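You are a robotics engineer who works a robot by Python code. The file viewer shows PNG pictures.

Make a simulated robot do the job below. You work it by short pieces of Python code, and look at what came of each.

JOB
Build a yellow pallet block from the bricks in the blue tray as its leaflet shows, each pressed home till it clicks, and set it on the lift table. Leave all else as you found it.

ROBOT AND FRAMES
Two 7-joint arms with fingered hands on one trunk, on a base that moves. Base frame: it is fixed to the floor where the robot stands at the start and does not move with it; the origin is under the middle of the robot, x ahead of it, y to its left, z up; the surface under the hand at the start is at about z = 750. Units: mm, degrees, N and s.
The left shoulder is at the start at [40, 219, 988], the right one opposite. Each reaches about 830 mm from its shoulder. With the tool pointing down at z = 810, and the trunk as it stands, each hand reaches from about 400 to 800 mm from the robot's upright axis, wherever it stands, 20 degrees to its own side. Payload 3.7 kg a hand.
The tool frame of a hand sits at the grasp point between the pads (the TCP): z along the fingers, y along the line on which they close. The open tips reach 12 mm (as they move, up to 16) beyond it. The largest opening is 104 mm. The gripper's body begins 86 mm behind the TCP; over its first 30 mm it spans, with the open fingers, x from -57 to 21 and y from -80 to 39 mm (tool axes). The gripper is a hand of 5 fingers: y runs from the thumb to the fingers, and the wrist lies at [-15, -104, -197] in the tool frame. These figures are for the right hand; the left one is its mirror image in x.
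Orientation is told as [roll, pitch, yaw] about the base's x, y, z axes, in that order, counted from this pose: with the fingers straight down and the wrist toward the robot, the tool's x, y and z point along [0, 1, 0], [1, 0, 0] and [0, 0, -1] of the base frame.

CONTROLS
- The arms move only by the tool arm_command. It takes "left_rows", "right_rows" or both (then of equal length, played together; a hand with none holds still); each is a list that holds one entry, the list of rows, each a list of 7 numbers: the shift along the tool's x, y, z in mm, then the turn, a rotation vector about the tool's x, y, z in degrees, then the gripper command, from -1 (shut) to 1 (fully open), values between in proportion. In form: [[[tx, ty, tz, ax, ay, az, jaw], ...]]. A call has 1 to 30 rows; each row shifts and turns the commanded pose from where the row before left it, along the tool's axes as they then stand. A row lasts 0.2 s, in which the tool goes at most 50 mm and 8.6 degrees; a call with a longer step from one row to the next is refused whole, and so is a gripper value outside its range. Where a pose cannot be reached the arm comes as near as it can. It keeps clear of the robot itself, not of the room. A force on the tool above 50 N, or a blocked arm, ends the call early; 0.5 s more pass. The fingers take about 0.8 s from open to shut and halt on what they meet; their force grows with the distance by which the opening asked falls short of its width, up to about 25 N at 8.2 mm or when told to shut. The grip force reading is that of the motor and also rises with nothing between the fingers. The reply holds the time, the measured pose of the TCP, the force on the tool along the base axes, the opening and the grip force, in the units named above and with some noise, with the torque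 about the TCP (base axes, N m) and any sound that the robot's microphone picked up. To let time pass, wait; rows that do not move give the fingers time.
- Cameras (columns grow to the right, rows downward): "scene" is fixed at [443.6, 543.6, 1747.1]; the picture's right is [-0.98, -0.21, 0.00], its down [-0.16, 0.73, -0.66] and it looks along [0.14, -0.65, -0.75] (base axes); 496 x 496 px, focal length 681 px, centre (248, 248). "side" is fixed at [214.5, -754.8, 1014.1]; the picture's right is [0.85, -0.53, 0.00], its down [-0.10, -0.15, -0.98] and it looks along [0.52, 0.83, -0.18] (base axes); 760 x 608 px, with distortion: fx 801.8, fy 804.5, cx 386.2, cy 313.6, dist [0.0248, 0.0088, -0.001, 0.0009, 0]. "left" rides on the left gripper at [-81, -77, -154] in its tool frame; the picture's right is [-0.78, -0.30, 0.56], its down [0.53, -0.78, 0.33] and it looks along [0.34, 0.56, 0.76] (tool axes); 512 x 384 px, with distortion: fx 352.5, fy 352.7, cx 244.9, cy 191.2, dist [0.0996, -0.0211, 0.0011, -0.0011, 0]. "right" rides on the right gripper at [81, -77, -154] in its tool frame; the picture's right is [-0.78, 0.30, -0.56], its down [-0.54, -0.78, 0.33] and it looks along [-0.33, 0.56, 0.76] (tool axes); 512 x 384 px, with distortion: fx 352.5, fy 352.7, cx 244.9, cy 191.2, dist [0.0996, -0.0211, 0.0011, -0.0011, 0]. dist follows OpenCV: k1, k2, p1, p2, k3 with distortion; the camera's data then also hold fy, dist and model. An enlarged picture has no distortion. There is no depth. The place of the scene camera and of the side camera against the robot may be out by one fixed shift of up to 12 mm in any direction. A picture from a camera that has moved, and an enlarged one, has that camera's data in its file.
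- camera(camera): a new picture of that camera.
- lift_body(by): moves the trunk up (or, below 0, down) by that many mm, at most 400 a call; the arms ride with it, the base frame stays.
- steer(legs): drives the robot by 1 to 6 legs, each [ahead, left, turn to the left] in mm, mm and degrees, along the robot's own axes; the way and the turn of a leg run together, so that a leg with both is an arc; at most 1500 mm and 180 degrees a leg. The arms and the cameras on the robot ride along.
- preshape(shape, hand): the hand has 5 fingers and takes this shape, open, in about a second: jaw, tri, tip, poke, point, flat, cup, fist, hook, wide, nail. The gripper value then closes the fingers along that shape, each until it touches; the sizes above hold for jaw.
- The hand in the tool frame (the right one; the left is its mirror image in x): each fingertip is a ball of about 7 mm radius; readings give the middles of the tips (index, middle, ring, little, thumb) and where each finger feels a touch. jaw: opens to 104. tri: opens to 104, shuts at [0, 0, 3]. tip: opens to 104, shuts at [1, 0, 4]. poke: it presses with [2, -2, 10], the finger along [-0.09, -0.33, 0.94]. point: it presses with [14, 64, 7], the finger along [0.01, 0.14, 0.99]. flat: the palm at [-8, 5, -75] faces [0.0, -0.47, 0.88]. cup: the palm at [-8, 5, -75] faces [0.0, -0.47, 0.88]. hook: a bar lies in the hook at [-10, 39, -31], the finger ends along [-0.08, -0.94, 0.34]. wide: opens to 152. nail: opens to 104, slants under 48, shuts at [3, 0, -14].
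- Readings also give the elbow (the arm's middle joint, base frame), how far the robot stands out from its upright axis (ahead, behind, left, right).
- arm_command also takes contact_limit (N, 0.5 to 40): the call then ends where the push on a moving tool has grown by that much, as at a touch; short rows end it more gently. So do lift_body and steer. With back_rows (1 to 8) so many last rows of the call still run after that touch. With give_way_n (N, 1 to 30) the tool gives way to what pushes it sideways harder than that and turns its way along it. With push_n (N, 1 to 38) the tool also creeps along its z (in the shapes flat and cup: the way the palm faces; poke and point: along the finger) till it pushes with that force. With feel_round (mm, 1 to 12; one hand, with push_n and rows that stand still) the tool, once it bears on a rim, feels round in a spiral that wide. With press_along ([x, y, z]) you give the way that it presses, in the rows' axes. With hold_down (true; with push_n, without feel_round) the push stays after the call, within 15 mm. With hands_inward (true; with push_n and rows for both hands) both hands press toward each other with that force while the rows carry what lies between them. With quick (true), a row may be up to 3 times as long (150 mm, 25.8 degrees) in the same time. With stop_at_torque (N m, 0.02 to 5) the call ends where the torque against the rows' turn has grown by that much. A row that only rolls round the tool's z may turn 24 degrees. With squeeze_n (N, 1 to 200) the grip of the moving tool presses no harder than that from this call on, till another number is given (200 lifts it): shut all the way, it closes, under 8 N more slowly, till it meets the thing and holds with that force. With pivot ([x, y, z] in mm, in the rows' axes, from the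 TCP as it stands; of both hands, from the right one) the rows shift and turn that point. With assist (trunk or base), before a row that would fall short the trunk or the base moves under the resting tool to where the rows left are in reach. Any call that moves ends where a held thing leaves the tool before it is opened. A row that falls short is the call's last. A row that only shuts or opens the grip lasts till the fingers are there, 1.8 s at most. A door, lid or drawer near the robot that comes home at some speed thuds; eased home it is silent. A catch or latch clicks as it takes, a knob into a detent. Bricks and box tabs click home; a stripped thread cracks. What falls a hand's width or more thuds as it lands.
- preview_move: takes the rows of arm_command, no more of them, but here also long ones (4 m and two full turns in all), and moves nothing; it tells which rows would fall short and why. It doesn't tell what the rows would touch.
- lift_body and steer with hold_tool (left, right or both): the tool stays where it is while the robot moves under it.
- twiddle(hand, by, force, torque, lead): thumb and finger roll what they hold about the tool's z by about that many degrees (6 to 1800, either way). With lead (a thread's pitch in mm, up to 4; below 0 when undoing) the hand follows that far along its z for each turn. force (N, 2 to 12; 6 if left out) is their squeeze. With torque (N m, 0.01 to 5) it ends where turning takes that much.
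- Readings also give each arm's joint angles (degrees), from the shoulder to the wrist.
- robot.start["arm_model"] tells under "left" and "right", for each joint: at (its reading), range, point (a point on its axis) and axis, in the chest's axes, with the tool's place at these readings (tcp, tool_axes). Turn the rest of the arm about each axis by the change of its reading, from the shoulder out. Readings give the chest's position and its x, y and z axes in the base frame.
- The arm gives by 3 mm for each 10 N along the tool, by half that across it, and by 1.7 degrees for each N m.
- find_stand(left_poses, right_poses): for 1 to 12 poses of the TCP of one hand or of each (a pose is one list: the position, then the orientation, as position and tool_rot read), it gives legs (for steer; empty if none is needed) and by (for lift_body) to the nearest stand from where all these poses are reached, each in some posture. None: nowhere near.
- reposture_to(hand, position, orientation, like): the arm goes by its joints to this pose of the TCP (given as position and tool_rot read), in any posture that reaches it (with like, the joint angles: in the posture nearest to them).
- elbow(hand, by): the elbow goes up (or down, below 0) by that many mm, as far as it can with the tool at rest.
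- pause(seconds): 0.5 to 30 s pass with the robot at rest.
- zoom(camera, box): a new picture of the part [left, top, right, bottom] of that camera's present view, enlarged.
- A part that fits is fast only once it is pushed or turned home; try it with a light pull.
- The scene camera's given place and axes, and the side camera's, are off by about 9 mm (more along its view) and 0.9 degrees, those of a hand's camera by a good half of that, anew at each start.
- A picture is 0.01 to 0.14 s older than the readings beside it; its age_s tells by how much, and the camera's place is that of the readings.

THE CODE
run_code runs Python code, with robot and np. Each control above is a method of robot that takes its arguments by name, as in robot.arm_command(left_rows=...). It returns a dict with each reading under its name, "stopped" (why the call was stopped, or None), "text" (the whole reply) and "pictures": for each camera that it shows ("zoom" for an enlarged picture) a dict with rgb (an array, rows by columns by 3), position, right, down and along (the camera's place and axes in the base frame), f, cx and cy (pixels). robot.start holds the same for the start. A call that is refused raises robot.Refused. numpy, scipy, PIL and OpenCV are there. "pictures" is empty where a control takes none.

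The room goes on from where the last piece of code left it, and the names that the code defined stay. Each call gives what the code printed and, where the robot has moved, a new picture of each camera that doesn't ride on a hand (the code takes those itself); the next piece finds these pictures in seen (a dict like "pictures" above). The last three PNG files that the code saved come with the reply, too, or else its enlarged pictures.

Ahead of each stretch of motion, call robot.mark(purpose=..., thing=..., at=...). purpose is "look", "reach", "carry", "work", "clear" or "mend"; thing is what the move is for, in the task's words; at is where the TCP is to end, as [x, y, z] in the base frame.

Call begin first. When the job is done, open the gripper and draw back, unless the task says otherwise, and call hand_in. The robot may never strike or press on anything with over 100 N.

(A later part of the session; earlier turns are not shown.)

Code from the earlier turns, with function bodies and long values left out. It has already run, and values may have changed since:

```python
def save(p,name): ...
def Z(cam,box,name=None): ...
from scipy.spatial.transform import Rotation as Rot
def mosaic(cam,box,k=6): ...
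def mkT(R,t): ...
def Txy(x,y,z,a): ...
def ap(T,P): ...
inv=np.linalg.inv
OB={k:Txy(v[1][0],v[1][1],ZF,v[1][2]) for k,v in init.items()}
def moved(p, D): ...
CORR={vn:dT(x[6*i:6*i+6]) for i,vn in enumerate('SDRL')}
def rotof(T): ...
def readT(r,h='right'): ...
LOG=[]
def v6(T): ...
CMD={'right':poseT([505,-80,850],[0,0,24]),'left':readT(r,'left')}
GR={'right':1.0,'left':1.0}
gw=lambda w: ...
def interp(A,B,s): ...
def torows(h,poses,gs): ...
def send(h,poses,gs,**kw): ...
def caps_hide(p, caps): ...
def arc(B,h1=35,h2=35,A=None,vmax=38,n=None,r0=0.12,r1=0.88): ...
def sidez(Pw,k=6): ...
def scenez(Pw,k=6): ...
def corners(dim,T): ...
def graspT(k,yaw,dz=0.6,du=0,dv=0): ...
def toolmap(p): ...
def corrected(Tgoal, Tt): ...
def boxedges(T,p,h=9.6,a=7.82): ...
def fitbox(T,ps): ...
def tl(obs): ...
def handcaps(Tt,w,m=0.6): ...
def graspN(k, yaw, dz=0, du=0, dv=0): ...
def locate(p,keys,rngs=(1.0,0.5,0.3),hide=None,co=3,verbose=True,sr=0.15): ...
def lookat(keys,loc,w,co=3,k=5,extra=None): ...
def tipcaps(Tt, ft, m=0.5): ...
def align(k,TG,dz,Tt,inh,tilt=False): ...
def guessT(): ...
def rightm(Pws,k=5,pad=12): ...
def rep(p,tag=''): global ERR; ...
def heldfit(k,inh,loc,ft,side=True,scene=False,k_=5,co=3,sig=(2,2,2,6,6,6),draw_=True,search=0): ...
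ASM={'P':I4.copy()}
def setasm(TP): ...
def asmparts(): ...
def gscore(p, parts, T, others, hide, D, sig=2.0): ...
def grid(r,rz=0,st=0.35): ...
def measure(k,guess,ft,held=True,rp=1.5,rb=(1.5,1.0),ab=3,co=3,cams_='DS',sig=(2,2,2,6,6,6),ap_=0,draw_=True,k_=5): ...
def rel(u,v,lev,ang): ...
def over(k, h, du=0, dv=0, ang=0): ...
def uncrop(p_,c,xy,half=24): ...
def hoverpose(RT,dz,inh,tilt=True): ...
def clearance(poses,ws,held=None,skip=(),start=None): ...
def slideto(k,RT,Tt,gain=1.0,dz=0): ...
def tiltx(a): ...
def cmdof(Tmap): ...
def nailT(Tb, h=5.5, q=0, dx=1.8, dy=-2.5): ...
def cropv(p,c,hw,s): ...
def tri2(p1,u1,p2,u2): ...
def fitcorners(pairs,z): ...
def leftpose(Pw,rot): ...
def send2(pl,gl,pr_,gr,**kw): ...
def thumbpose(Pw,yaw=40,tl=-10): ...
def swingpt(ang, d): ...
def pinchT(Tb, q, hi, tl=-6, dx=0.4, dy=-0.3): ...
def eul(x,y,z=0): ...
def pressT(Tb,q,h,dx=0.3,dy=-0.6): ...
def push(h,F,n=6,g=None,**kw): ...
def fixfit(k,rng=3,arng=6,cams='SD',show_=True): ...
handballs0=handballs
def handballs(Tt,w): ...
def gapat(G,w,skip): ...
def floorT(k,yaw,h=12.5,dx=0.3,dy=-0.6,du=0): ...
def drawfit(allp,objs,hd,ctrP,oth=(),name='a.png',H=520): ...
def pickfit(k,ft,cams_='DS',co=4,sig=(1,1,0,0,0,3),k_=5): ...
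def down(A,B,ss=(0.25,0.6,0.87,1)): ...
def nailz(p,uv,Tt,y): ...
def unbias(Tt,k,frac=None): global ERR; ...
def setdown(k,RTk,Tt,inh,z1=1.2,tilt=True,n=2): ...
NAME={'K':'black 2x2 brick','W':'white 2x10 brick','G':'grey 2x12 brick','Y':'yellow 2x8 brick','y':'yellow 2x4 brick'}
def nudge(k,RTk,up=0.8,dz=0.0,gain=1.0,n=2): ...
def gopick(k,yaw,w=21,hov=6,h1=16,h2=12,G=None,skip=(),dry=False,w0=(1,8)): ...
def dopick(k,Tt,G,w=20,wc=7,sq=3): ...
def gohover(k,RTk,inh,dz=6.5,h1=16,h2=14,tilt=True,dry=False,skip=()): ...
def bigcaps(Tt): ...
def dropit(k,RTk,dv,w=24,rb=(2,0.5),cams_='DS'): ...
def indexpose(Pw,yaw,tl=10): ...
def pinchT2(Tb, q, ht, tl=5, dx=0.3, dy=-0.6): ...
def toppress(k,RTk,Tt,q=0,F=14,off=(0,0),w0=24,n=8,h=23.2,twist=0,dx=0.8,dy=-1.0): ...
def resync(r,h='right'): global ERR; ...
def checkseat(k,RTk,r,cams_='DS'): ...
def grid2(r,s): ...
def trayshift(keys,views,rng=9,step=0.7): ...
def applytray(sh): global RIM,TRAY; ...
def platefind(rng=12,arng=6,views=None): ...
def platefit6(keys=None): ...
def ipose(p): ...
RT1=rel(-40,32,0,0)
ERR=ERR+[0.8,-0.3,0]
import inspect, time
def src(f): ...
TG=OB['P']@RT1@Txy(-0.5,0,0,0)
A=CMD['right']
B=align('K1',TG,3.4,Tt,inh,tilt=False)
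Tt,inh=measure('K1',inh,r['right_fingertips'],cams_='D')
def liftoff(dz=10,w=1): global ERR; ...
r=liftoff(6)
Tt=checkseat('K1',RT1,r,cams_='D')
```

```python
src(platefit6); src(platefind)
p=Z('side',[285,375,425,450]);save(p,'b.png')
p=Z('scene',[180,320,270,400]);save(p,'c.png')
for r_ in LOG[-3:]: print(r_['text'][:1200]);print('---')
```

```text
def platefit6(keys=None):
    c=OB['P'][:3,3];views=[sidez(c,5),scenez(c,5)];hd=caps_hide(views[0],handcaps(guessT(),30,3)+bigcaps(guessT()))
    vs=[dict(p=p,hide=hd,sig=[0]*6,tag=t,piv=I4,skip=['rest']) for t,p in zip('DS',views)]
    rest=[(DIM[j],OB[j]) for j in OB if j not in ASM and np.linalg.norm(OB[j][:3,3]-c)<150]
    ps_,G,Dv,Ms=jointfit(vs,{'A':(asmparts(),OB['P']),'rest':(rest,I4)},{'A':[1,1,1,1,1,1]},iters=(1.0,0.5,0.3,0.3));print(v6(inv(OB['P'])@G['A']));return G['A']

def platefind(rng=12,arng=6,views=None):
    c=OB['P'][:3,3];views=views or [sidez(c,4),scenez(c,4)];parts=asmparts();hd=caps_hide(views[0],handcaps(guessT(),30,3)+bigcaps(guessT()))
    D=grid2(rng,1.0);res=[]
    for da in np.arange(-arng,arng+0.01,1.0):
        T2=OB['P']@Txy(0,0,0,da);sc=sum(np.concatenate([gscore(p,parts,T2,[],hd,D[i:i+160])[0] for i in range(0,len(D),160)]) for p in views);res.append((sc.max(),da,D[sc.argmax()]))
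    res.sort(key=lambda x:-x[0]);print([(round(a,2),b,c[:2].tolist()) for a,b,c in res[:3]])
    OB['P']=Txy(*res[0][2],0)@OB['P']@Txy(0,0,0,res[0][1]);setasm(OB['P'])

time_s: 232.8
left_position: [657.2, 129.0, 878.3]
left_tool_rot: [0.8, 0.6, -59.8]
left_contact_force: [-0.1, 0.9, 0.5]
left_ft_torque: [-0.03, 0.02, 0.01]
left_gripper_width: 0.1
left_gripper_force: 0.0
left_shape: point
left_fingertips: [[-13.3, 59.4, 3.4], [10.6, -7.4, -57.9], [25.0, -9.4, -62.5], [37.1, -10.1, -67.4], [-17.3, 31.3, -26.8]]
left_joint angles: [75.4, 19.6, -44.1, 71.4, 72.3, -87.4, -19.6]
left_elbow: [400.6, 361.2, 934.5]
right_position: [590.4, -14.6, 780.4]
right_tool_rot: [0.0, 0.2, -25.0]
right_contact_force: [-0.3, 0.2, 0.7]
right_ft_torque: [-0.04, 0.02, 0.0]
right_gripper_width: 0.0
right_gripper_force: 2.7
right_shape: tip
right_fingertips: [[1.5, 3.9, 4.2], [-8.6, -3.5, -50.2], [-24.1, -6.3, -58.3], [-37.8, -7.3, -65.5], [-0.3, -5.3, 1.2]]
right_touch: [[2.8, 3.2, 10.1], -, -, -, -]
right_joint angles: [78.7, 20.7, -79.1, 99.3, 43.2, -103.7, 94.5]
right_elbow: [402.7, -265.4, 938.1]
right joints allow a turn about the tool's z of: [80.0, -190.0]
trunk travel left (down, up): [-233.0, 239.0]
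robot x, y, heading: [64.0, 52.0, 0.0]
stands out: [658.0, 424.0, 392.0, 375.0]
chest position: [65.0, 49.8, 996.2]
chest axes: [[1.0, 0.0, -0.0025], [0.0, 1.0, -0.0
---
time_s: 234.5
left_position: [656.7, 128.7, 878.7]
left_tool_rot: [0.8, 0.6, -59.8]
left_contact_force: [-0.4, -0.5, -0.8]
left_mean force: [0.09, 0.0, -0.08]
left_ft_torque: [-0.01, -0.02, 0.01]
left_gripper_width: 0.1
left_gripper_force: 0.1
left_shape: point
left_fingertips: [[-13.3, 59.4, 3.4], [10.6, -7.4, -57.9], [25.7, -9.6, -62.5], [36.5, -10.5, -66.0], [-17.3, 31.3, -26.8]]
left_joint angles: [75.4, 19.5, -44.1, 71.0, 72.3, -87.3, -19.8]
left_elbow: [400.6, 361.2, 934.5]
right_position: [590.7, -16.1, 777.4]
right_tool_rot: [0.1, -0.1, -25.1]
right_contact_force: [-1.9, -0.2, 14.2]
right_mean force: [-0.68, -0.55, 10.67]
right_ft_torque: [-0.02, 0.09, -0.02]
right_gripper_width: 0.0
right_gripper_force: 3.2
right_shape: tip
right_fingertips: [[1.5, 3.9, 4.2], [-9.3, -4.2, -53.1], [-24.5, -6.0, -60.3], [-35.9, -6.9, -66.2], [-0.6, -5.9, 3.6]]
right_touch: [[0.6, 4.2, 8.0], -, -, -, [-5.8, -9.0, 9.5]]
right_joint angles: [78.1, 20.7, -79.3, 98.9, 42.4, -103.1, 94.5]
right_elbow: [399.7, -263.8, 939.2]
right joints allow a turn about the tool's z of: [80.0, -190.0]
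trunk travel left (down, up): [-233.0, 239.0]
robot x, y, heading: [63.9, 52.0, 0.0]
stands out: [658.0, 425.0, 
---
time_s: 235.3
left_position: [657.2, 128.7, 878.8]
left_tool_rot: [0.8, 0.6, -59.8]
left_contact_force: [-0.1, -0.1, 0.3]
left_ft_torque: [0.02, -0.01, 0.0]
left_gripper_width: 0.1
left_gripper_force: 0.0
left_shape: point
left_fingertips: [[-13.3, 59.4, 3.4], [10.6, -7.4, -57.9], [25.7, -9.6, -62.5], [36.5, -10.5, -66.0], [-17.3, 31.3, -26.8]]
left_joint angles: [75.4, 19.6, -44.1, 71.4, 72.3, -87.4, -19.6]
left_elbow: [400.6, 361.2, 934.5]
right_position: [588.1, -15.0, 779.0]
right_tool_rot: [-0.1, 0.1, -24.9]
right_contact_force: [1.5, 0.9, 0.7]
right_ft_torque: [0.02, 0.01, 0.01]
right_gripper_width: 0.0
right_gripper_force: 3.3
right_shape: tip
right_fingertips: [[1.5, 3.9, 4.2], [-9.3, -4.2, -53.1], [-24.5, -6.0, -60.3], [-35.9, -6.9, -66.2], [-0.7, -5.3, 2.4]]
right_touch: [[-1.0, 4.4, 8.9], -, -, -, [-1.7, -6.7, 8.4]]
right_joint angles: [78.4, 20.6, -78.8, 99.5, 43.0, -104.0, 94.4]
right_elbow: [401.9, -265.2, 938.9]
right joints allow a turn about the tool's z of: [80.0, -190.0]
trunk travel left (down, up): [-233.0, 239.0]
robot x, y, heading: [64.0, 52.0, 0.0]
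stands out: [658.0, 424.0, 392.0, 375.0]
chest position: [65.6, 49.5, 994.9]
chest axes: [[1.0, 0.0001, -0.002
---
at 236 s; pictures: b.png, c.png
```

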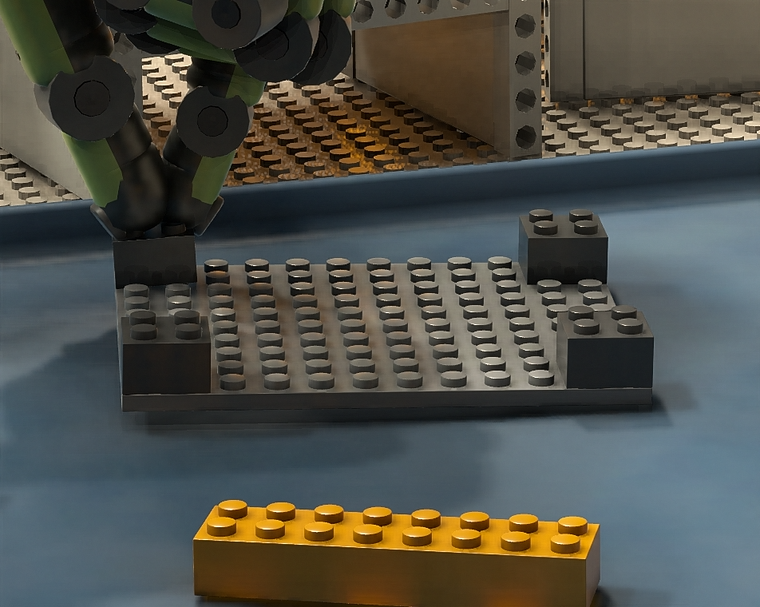

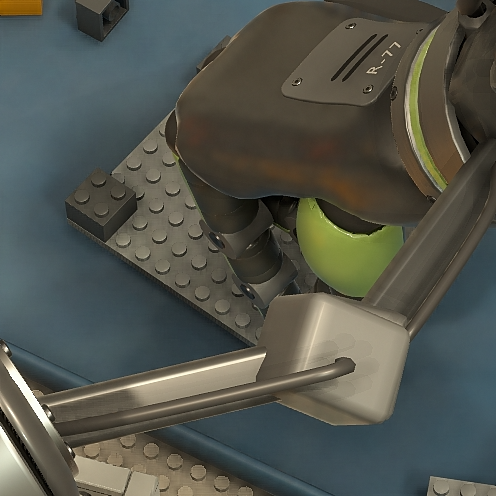

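```python
ASM['K1']=RT1;setasm(OB['P'])
P0=OB['P'].copy()
best=None
c=OB['P'][:3,3];views=[sidez(c,5),scenez(c,5)];hd=caps_hide(views[0],handcaps(guessT(),30,3)+bigcaps(guessT()))
parts=asmparts()
D=grid(2,1.0)
piv=ap(P0,np.array([[48,-40,0.]]))[0]
res=[]
for ax in np.arange(0,3.1,0.5):
  for ay in np.arange(0,3.1,0.5):
    T2=P0@Txy(48,-40,0,0)@mkT(Rot.from_rotvec(np.radians([ax,ay,0])).as_matrix(),[0,0,0])@Txy(-48,40,0,0)
    sc=sum(gscore(p,parts,T2,[],hd,D)[0] for p in views);res.append((sc.max(),ax,ay,D[sc.argmax()],T2))
res.sort(key=lambda x:-x[0]);print([(round(a,2),b,c_,d.tolist()) for a,b,c_,d,_ in res[:4]])
OB['P']=Txy(*res[0][3],0)@res[0][4]
TP6=platefit6();OB['P']=P0
p=Z('side',[300,390,345,425]);save(p,'b.png')
```

```text
[(np.float64(746.34), np.float64(0.0), np.float64(2.0), [-0.8750000000000002, -0.8750000000000002, -0.17500000000000002]), (np.float64(719.33), np.float64(0.0), np.float64(1.5), [-0.8750000000000002, -1.2250000000000003, 0.17499999999999985]), (np.float64(663.86), np.float64(0.5), np.float64(2.0), [-0.8750000000000002, -0.8750000000000002, -0.525]), (np.float64(663.36), np.float64(0.5), np.float64(2.5), [-0.8750000000000002, -0.8750000000000002, -0.875])]
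[('D', 'A', 1997, 2220, 0.3), ('S', 'A', 475, 546, 0.3)]
[ 0.08 -0.16  0.01 -0.15 -0.21 -0.01]
at 236 s; pictures: b.png
```

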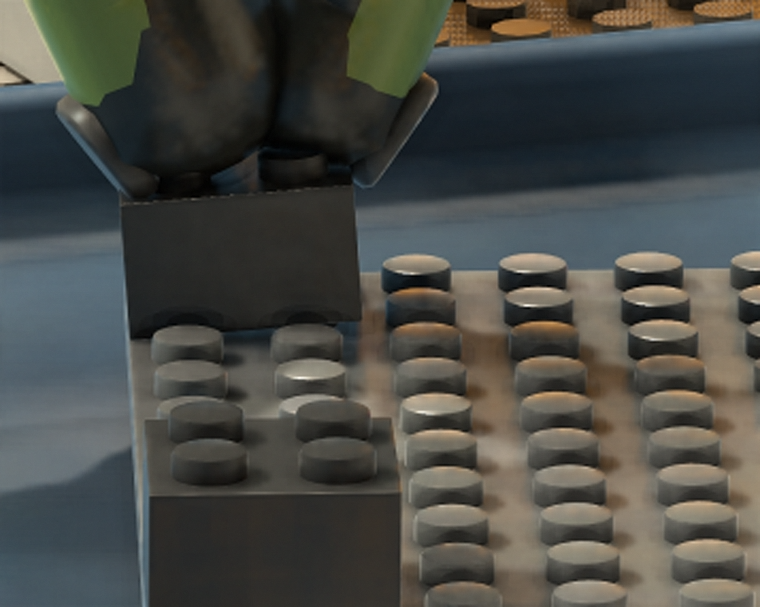

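```python
del ASM['K1'];setasm(P0)
def resync(r,h='right'):
    global ERR,FLAST
    T=readT(r,h);F=max(r[h+'_contact_force'][2],0);F=F if F>2 else 0;T[2,3]-=0.74*F
    if np.degrees(Rot.from_matrix(T[:3,:3].T@CMD[h][:3,:3]).magnitude())<1.5: T[:3,:3]=CMD[h][:3,:3]
    CMD[h]=T
    if h=='right': ERR=np.array([1.0,0.0,0.74*F]);FLAST=F
def liftoff(dz=8,w=7):
    global ERR
    A=CMD['right'];U=Txy(0,0,0.74*FLAST+0.5,0)@A;B=Txy(0,0,dz+0.74*FLAST,0)@A
    robot.mark(purpose='clear',thing='pallet block',at=B[:3,3].tolist())
    r=send('right',[U,interp(U,B,.3),B,B],[GR['right'],gw(w),gw(w),gw(w)]);ERR=np.array([1.0,0.5,0.0]);return r
resync(LOG[-1])
A=CMD['right'];du=OB['P'][:3,0]*2.2;B=Txy(du[0],du[1],0,0)@A
robot.mark(purpose='mend',thing=NAME['K'],at=B[:3,3].tolist())
r=send('right',[Txy(0,0,-1,0)@A,Txy(0,0,-1,0)@A,Txy(0,0,0.7,0)@B,Txy(0,0,0.7,0)@B],[gw(1),gw(8),gw(8),gw(1)],squeeze_n=3)
Tt=checkseat('K1',RT1,r,cams_='D')
```

```text
t 241.7 pos [591.9, -16.1, 782.9] rot [0.1, 0.1, -25.0] F [0.0, 0.0, 0.1] Tq [0.02, -0.05, 0.05] w 0.0 gf 2.4 stopped: None
    {"right joints allow a turn about the tool's z of": [80.0, -180.0]}
plate moved [ 0.28 -0.55 -0.45]
 tool [593.05 -15.75 782.77] [  0.05   0.13 -24.98]  minus cmd [2.96 0.19 3.07] [0.04 0.02 0.31]
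[('R', 'K1', 104, 104, 0.26), ('D', 'K1', 109, 118, 0.36)]
in hand [ 1.8  -3.66 25.67 -4.69 -0.2   0.66]  tips in brick [[9.3, -0.3, 20.8], [-1.5, -2.6, 23.1]]
[612.78 -59.   750.67   0.01   0.01 -25.75] SEAT [ 0.08 -0.02  0.61 -0.13 -4.58  0.11]
at 242 s; pictures: scene, side, a.png
```

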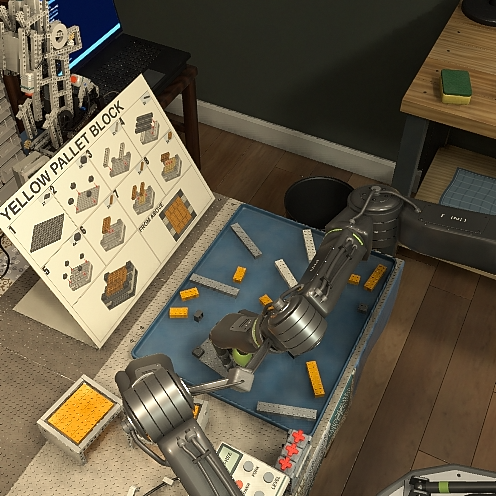

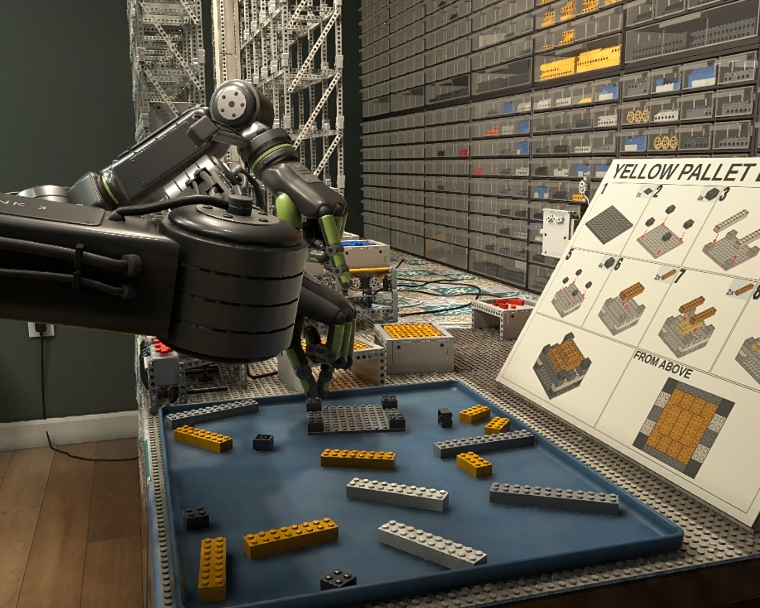

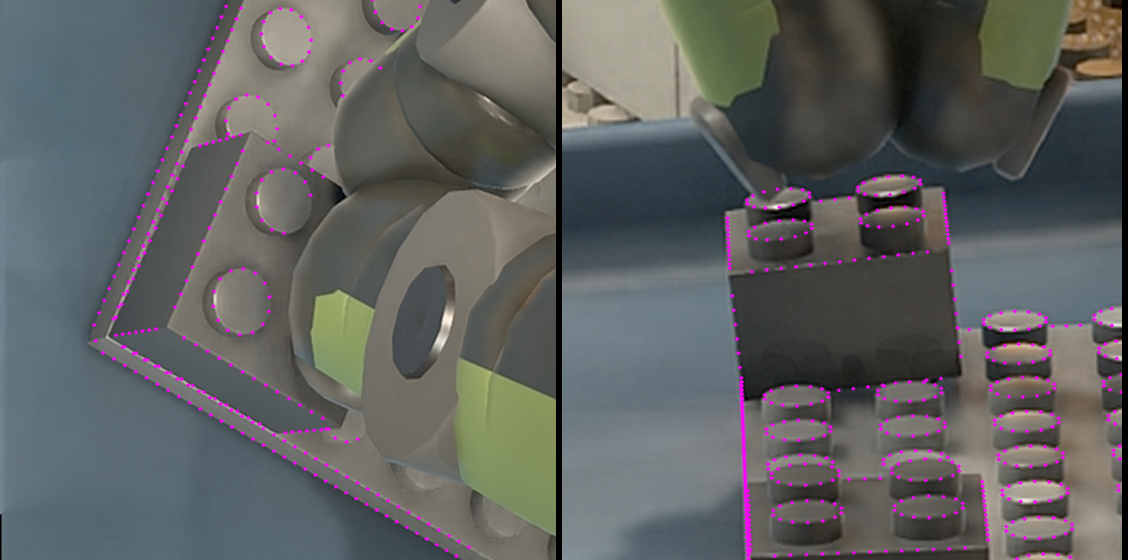

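```python
A=CMD['right'];d=OB['P'][:3,:3]@np.array([-0.7,1.0,-1.5]);B=Txy(*d,0)@A
robot.mark(purpose='work',thing=NAME['K'],at=B[:3,3].tolist())
r=send('right',[B],gw(1))
r=push('right',18,n=7);resync(r)
r=liftoff(6)
Tt=checkseat('K1',RT1,r,cams_='D')
```

```text
t 242.3 pos [591.7, -14.8, 779.9] rot [0.1, 0.1, -25.0] F [0.1, -0.7, 0.0] Tq [-0.03, -0.02, -0.03] w 0.0 gf 3.2 stopped: None
    {"right joints allow a turn about the tool's z of": [80.0, -180.0]}
t 244.0 pos [592.9, -13.9, 773.9] rot [0.4, -0.3, -25.0] F [-1.2, -0.7, 19.0] Tq [0.05, 0.07, 0.04] w 0.0 gf 2.9 stopped: None
    {'left_mean force': [0.13, -0.07, -0.22], 'right_mean force': [0.49, -0.07, 11.55], 'right_touch': [[3.5, 1.0, 6.4], None, None, None, [2.4, -4.7, 7.3]], "right joints allow a turn about the tool's z of": [80.0, -190.0], 'heard': 'click'}
t 245.2 pos [591.0, -16.0, 781.3] rot [0.1, 0.1, -24.9] F [-0.7, -0.4, 0.2] Tq [0.0, 0.0, 0.01] w 6.7 gf 0.1 stopped: None
    {"right joints allow a turn about the tool's z of": [80.0, -180.0]}
plate moved [-3.68  1.09  0.95]
 tool [593.17 -14.86 781.66] [  0.05   0.08 -25.2 ]  minus cmd [ 0.27 -0.96  1.76] [ 0.03 -0.03  0.08]
[('R', 'K1', 98, 98, 0.51), ('D', 'K1', 104, 133, 0.6)]
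in hand [ 1.4  -7.78 25.17 -0.04 -0.35  0.01]  tips in brick [[17.4, -0.8, 20.7], [-2.7, -1.0, 21.8]]
[609.94 -56.42 750.65   0.    -0.05 -24.8 ] SEAT [-0.08 -0.01  0.07 -0.32  0.09 -0.41]
at 245 s; pictures: scene, side, a.png
```

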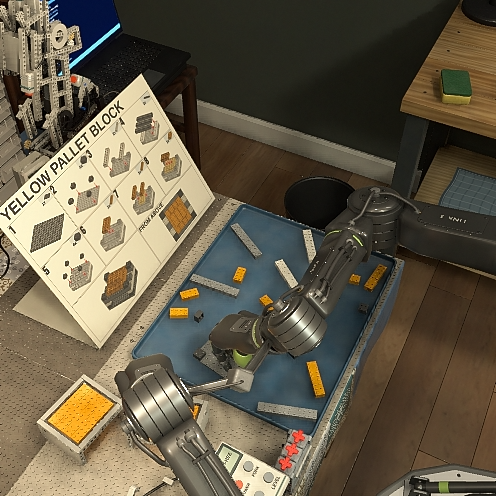

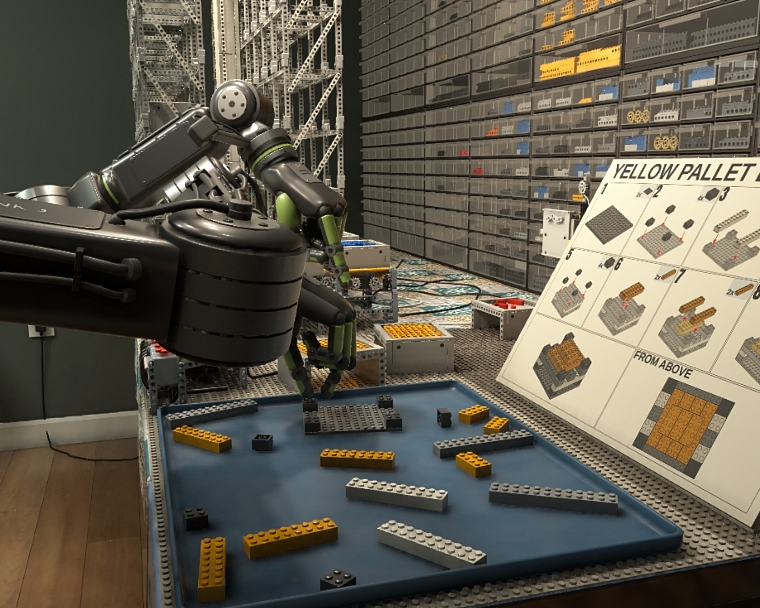

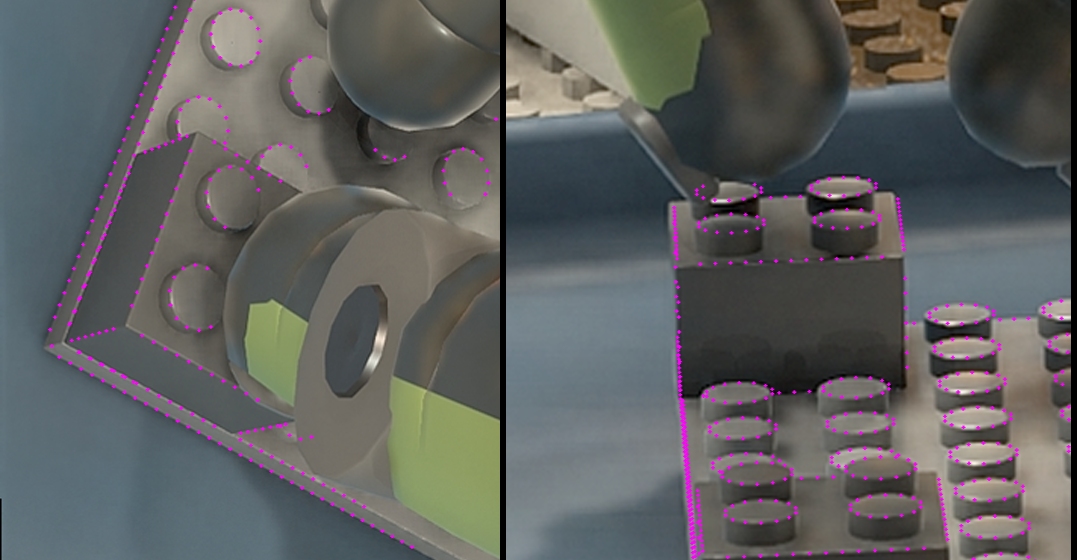

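```python
ASM['K1']=RT1;setasm(OB['P'])
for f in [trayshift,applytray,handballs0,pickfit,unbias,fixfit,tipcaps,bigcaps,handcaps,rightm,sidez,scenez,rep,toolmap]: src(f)
import collections
for r_ in LOG:
    if r_.get('right_shape')=='tip' and r_['right_gripper_width']>26 and r_['right_gripper_force']<0.5: print(r_['right_gripper_width'],r_['right_fingertips'])
```

```text
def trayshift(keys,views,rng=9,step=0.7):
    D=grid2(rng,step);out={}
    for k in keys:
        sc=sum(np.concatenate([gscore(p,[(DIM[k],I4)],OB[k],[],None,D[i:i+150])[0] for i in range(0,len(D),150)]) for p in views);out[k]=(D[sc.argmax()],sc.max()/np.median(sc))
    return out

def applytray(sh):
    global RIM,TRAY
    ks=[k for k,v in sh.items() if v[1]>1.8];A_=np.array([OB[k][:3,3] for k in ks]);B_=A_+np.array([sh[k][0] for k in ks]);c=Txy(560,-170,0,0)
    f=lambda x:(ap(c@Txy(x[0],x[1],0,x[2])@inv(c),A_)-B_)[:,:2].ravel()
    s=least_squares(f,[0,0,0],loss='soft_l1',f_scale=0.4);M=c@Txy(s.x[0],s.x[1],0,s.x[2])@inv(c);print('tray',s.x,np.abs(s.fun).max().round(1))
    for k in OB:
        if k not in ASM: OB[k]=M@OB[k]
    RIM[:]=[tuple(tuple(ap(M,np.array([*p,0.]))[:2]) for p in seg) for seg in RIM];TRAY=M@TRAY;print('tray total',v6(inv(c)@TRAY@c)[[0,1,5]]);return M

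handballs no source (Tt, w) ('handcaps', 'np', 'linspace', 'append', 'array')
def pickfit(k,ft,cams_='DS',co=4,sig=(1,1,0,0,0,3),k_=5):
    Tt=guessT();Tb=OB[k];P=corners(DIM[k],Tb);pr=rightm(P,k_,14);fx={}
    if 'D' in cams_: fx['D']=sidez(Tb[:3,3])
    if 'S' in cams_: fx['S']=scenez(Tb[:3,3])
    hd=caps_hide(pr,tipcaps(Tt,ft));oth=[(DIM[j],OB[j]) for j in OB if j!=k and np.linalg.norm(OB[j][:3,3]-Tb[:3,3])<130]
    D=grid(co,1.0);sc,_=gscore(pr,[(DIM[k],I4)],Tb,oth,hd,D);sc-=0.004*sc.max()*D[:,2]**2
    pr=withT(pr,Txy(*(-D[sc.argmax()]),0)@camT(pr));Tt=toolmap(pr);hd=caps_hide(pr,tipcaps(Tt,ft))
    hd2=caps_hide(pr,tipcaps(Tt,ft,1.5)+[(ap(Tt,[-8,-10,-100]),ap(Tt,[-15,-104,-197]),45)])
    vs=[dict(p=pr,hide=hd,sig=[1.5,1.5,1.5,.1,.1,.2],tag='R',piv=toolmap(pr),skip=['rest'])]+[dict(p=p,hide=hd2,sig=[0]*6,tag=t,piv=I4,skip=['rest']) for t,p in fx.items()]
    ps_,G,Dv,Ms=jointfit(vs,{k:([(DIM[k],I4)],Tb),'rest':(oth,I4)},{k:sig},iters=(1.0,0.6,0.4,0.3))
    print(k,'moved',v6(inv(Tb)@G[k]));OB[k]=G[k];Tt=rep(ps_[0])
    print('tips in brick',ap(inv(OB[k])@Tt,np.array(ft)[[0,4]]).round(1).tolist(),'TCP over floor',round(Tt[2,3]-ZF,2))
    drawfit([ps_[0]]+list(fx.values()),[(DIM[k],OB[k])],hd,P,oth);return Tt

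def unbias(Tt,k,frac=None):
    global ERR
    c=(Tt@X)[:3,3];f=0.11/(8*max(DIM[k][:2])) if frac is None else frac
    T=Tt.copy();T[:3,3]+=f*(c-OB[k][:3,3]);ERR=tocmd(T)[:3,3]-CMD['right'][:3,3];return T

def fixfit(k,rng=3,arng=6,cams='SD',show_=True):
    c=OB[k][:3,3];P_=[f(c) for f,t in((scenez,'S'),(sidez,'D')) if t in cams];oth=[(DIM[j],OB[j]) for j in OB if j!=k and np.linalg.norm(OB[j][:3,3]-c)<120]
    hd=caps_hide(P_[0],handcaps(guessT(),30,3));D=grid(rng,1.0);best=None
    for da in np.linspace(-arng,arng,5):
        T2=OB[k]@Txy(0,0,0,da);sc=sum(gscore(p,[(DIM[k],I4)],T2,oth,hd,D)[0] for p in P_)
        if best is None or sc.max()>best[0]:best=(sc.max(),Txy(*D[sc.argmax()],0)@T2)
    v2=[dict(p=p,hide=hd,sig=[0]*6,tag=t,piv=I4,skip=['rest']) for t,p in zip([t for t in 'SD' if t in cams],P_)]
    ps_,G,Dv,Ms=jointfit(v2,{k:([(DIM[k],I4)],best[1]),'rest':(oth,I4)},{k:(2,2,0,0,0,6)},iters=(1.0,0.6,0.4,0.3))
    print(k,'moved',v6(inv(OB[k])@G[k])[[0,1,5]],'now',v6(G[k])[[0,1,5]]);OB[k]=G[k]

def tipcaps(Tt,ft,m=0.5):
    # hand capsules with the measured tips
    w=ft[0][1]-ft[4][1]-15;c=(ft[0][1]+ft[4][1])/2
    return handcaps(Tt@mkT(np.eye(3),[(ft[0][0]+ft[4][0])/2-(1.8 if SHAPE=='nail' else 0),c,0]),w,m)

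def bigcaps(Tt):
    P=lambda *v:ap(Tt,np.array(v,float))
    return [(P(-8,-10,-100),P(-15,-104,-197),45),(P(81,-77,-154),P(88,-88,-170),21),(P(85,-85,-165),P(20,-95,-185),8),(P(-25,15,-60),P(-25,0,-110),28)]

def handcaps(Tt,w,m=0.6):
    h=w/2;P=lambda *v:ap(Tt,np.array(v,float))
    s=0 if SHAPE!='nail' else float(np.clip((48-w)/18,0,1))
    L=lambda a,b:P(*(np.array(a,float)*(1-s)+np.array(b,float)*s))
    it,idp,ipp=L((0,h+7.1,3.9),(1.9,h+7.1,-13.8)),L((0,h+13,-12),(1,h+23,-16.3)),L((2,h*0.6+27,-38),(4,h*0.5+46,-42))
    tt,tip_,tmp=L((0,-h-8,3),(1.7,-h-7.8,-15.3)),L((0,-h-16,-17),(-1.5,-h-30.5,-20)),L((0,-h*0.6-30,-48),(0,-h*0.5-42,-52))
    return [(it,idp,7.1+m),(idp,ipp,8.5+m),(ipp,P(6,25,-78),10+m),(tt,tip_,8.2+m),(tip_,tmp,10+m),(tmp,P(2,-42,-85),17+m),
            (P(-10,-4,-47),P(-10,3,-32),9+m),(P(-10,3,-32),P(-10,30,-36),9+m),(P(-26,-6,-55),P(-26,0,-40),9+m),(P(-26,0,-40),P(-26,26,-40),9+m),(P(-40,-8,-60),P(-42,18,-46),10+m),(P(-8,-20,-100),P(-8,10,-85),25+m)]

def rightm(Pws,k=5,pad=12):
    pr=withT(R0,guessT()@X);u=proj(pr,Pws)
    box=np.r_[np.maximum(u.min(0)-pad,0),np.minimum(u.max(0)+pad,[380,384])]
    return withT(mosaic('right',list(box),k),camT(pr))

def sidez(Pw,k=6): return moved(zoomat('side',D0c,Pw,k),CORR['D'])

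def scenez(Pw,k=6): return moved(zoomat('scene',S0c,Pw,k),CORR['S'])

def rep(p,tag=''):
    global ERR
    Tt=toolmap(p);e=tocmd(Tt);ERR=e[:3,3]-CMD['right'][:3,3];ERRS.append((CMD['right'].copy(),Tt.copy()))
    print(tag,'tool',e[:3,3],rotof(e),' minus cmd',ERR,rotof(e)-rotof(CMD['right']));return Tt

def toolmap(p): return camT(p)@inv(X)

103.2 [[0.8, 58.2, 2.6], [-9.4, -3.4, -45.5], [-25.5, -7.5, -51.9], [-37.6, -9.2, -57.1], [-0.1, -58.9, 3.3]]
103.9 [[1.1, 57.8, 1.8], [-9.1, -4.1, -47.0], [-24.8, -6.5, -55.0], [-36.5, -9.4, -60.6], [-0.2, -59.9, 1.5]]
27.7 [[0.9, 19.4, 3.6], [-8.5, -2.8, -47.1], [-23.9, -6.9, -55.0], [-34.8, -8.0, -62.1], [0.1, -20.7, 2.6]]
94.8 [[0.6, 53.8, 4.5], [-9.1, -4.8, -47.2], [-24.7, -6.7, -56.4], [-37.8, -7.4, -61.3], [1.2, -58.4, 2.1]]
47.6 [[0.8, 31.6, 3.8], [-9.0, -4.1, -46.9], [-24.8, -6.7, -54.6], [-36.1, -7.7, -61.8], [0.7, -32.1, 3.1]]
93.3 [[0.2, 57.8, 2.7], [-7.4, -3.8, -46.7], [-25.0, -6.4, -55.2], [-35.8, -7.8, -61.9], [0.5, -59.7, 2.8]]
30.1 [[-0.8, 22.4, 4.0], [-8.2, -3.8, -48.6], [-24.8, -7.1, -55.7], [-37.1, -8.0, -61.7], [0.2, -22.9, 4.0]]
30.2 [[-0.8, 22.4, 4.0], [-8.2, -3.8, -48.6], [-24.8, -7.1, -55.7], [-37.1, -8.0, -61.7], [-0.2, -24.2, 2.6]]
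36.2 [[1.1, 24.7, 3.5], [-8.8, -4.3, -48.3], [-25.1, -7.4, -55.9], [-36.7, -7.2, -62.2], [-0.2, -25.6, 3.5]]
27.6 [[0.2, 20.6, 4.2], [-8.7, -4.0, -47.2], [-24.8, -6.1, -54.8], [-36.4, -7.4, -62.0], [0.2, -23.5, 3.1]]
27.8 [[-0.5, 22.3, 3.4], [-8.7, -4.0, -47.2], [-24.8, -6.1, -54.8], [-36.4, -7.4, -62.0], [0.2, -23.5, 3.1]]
at 245 s; pictures: none, as the robot has not moved
```

```python
def remap(keys=('W1','W2','G1','G2','G3','Y1','Y2','Y3','Y4','y1','y2','y3'),rng=4):
    S1=moved(mosaic('scene',[110,180,420,460],4),CORR['S']);D1=moved(mosaic('side',[140,370,700,608],3),CORR['D'])
    sh=trayshift([k for k in keys if k not in ASM],[S1,D1],rng=rng,step=0.5);print({k:(v[0][:2].round(1).tolist(),round(float(v[1]),1)) for k,v in sh.items()});return sh
t0=time.time();sh=remap();M=applytray(sh);print(time.time()-t0)
for k in ['W1','W2']: fixfit(k,rng=1.5,arng=2)
print({k:v6(OB[k])[[0,1,5]].round(0).tolist() for k in OB})
print(v6(OB['P']@rel(-40,0,1,90)),v6(OB['P']@rel(40,0,1,90)))
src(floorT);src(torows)
def prev(poses,h='right'):
    rows=torows(h,poses,[GR[h]]*len(poses));r=robot.preview_move(**{h+'_rows':[rows]});print(r['text'][:700])
for k,yaw in (('W1',-52),('W1',128),('W2',109),('W2',-71)):
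    G=floorT(k,yaw,h=12);print(k,yaw,rotof(G),gapat(G,90,(k,)))
    A=CMD['right'];B=cmdof(G);ps=arc(B,h1=20,h2=20);prev(ps)
```

```text
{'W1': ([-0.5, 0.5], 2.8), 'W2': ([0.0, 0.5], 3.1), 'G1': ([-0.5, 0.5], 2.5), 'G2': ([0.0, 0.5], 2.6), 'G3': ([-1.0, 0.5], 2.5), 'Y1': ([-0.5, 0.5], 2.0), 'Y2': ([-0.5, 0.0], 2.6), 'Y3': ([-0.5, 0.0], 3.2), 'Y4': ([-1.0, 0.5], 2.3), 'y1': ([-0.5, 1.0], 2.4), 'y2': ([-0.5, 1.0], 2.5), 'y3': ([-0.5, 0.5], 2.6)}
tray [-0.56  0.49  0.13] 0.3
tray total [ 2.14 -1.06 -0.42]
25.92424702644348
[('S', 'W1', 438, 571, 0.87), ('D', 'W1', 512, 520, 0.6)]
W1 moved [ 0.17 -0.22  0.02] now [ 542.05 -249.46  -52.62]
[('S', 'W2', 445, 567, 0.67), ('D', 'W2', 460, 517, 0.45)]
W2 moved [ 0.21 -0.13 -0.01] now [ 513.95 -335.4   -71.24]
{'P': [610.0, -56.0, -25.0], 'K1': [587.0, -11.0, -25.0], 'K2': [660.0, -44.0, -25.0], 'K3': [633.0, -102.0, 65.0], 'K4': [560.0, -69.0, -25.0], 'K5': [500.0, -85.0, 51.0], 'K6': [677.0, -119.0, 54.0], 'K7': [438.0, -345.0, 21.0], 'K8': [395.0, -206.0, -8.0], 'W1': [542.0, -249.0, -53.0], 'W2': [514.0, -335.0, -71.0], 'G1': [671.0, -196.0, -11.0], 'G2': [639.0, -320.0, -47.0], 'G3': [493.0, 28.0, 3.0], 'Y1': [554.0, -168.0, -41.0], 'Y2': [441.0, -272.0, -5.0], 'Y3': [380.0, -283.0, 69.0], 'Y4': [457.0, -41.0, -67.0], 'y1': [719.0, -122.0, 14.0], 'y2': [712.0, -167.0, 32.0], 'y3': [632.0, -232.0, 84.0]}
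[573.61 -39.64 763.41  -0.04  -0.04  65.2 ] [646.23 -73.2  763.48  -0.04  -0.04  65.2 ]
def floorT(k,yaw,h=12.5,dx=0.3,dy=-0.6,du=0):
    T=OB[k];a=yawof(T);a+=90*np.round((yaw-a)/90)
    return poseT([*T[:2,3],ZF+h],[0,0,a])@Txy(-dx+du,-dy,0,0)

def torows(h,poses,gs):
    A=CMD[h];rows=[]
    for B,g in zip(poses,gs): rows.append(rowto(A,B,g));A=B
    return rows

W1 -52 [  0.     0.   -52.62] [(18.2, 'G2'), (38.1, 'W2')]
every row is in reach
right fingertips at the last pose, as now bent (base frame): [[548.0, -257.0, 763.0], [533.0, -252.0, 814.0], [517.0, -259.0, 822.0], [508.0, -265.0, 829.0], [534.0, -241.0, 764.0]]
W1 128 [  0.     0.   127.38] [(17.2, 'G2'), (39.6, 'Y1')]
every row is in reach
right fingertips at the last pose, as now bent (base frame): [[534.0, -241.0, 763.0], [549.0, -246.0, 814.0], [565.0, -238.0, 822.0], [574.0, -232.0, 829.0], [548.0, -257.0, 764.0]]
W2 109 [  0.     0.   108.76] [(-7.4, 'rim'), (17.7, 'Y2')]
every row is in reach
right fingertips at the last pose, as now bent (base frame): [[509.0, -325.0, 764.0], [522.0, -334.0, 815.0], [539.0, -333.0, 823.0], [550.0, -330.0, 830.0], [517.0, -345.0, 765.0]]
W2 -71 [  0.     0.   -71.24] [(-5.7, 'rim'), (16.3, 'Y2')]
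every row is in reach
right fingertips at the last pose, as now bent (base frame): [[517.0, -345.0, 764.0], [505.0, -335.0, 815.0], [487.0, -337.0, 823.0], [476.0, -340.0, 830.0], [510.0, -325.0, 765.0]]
at 245 s; pictures: scene, side, 1566_zoom.png, 1567_zoom.png, 1568_zoom.png
```

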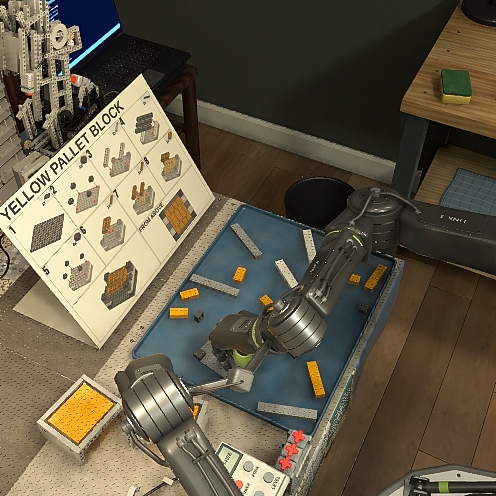

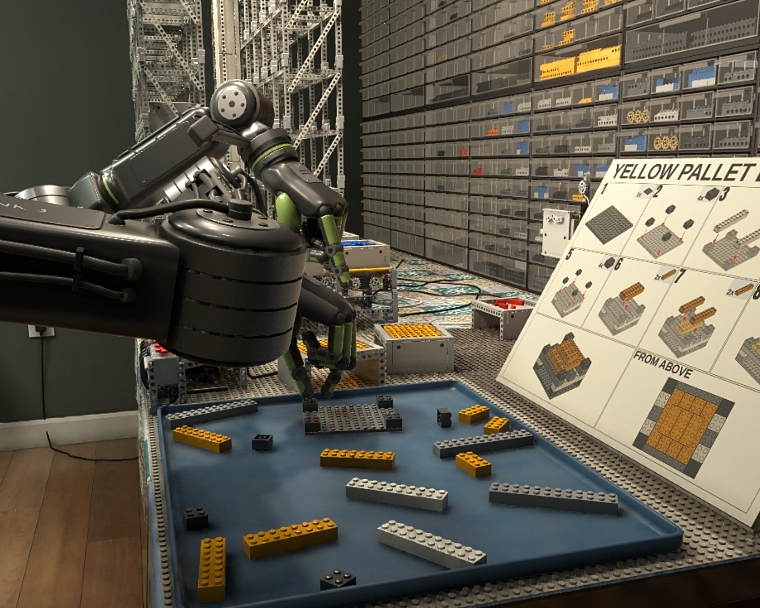

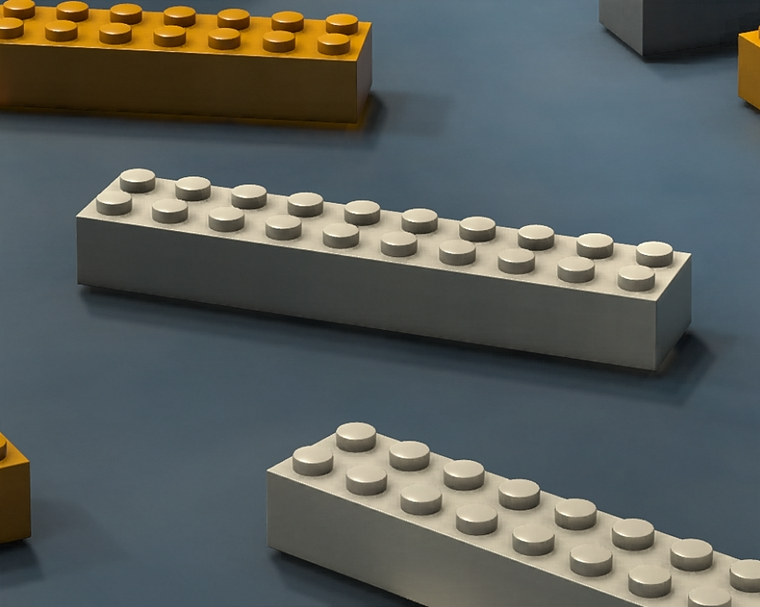

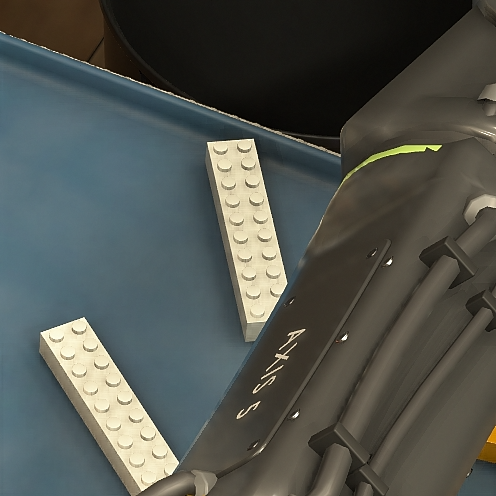

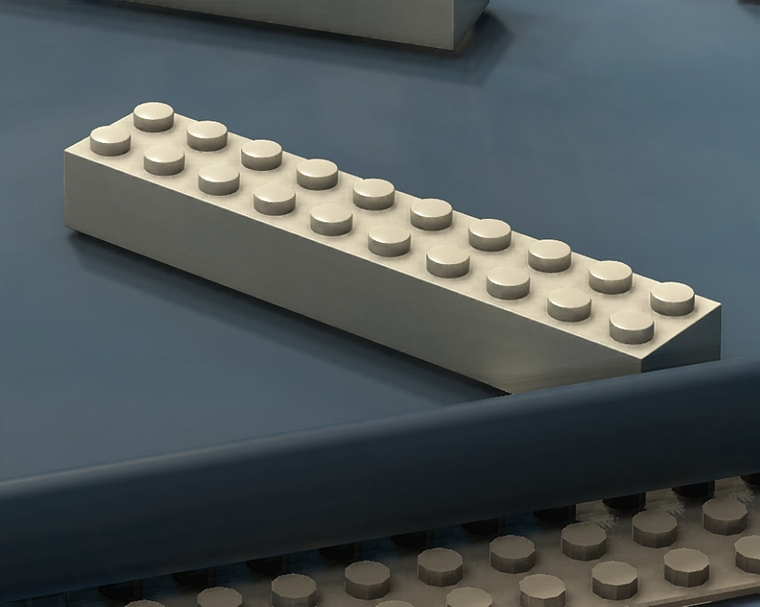

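```python
OB['P']=OB['P'];ERR=np.array([0.5,-0.5,1.5])
G=floorT('W1',-52,h=10.8,dx=0.4,dy=-1.0)
ps=gopick('W1',-52,w=92,hov=6,h1=22,h2=22,G=G,dry=True,w0=(7,25,60))
r=gopick('W1',-52,w=92,hov=6,h1=22,h2=22,G=G,w0=(7,25,60))
print(r['right_fingertips'])
Tt=pickfit('W1',r['right_fingertips'],k_=3)
p=sidez(OB['W1'][:3,3]+[0,0,8],4);save(p,'b.png')
```

```text
12 [  0.     0.   -52.62] [(2.4, 'K1'), (9.3, 'K1'), (21.2, 'K1'), (17.7, 'K3'), (18.4, 'K3'), (22.6, 'K5'), (24.9, 'G1'), (17.3, 'Y1'), (16.7, 'Y1'), (8.2, 'W1'), (7.6, 'W1'), (5.1, 'W1')]
12 [  0.     0.   -52.62] [(2.4, 'K1'), (9.3, 'K1'), (21.2, 'K1'), (17.7, 'K3'), (18.4, 'K3'), (22.6, 'K5'), (24.9, 'G1'), (17.3, 'Y1'), (16.7, 'Y1'), (8.2, 'W1'), (7.6, 'W1'), (5.1, 'W1')]
t 248.7 pos [540.7, -249.3, 774.9] rot [0.1, -0.1, -52.4] F [0.2, -0.8, 0.4] Tq [0.01, -0.02, 0.0] w 94.9 gf 0.2 stopped: None
    {"right joints allow a turn about the tool's z of": [80.0, -250.0]}
[[-0.4, 49.9, 4.7], [-8.2, -2.8, -46.7], [-25.4, -7.5, -54.9], [-35.8, -8.0, -62.7], [-0.4, -53.3, 3.4]]
[('R', 'W1', 514, 569, 0.38), ('D', 'W1', 511, 520, 0.61), ('S', 'W1', 406, 476, 0.8)]
W1 moved [-0.05  0.05  0.    0.    0.   -0.01]
 tool [ 543.51 -248.71  773.67] [  0.18  -0.05 -52.35]  minus cmd [1.93 0.97 4.98] [ 0.18 -0.05  0.27]
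tips in brick [[50.7, 1.4, 15.4], [-52.5, 0.9, 16.7]] TCP over floor 20.28
at 249 s; pictures: scene, side, a.png, b.png
```

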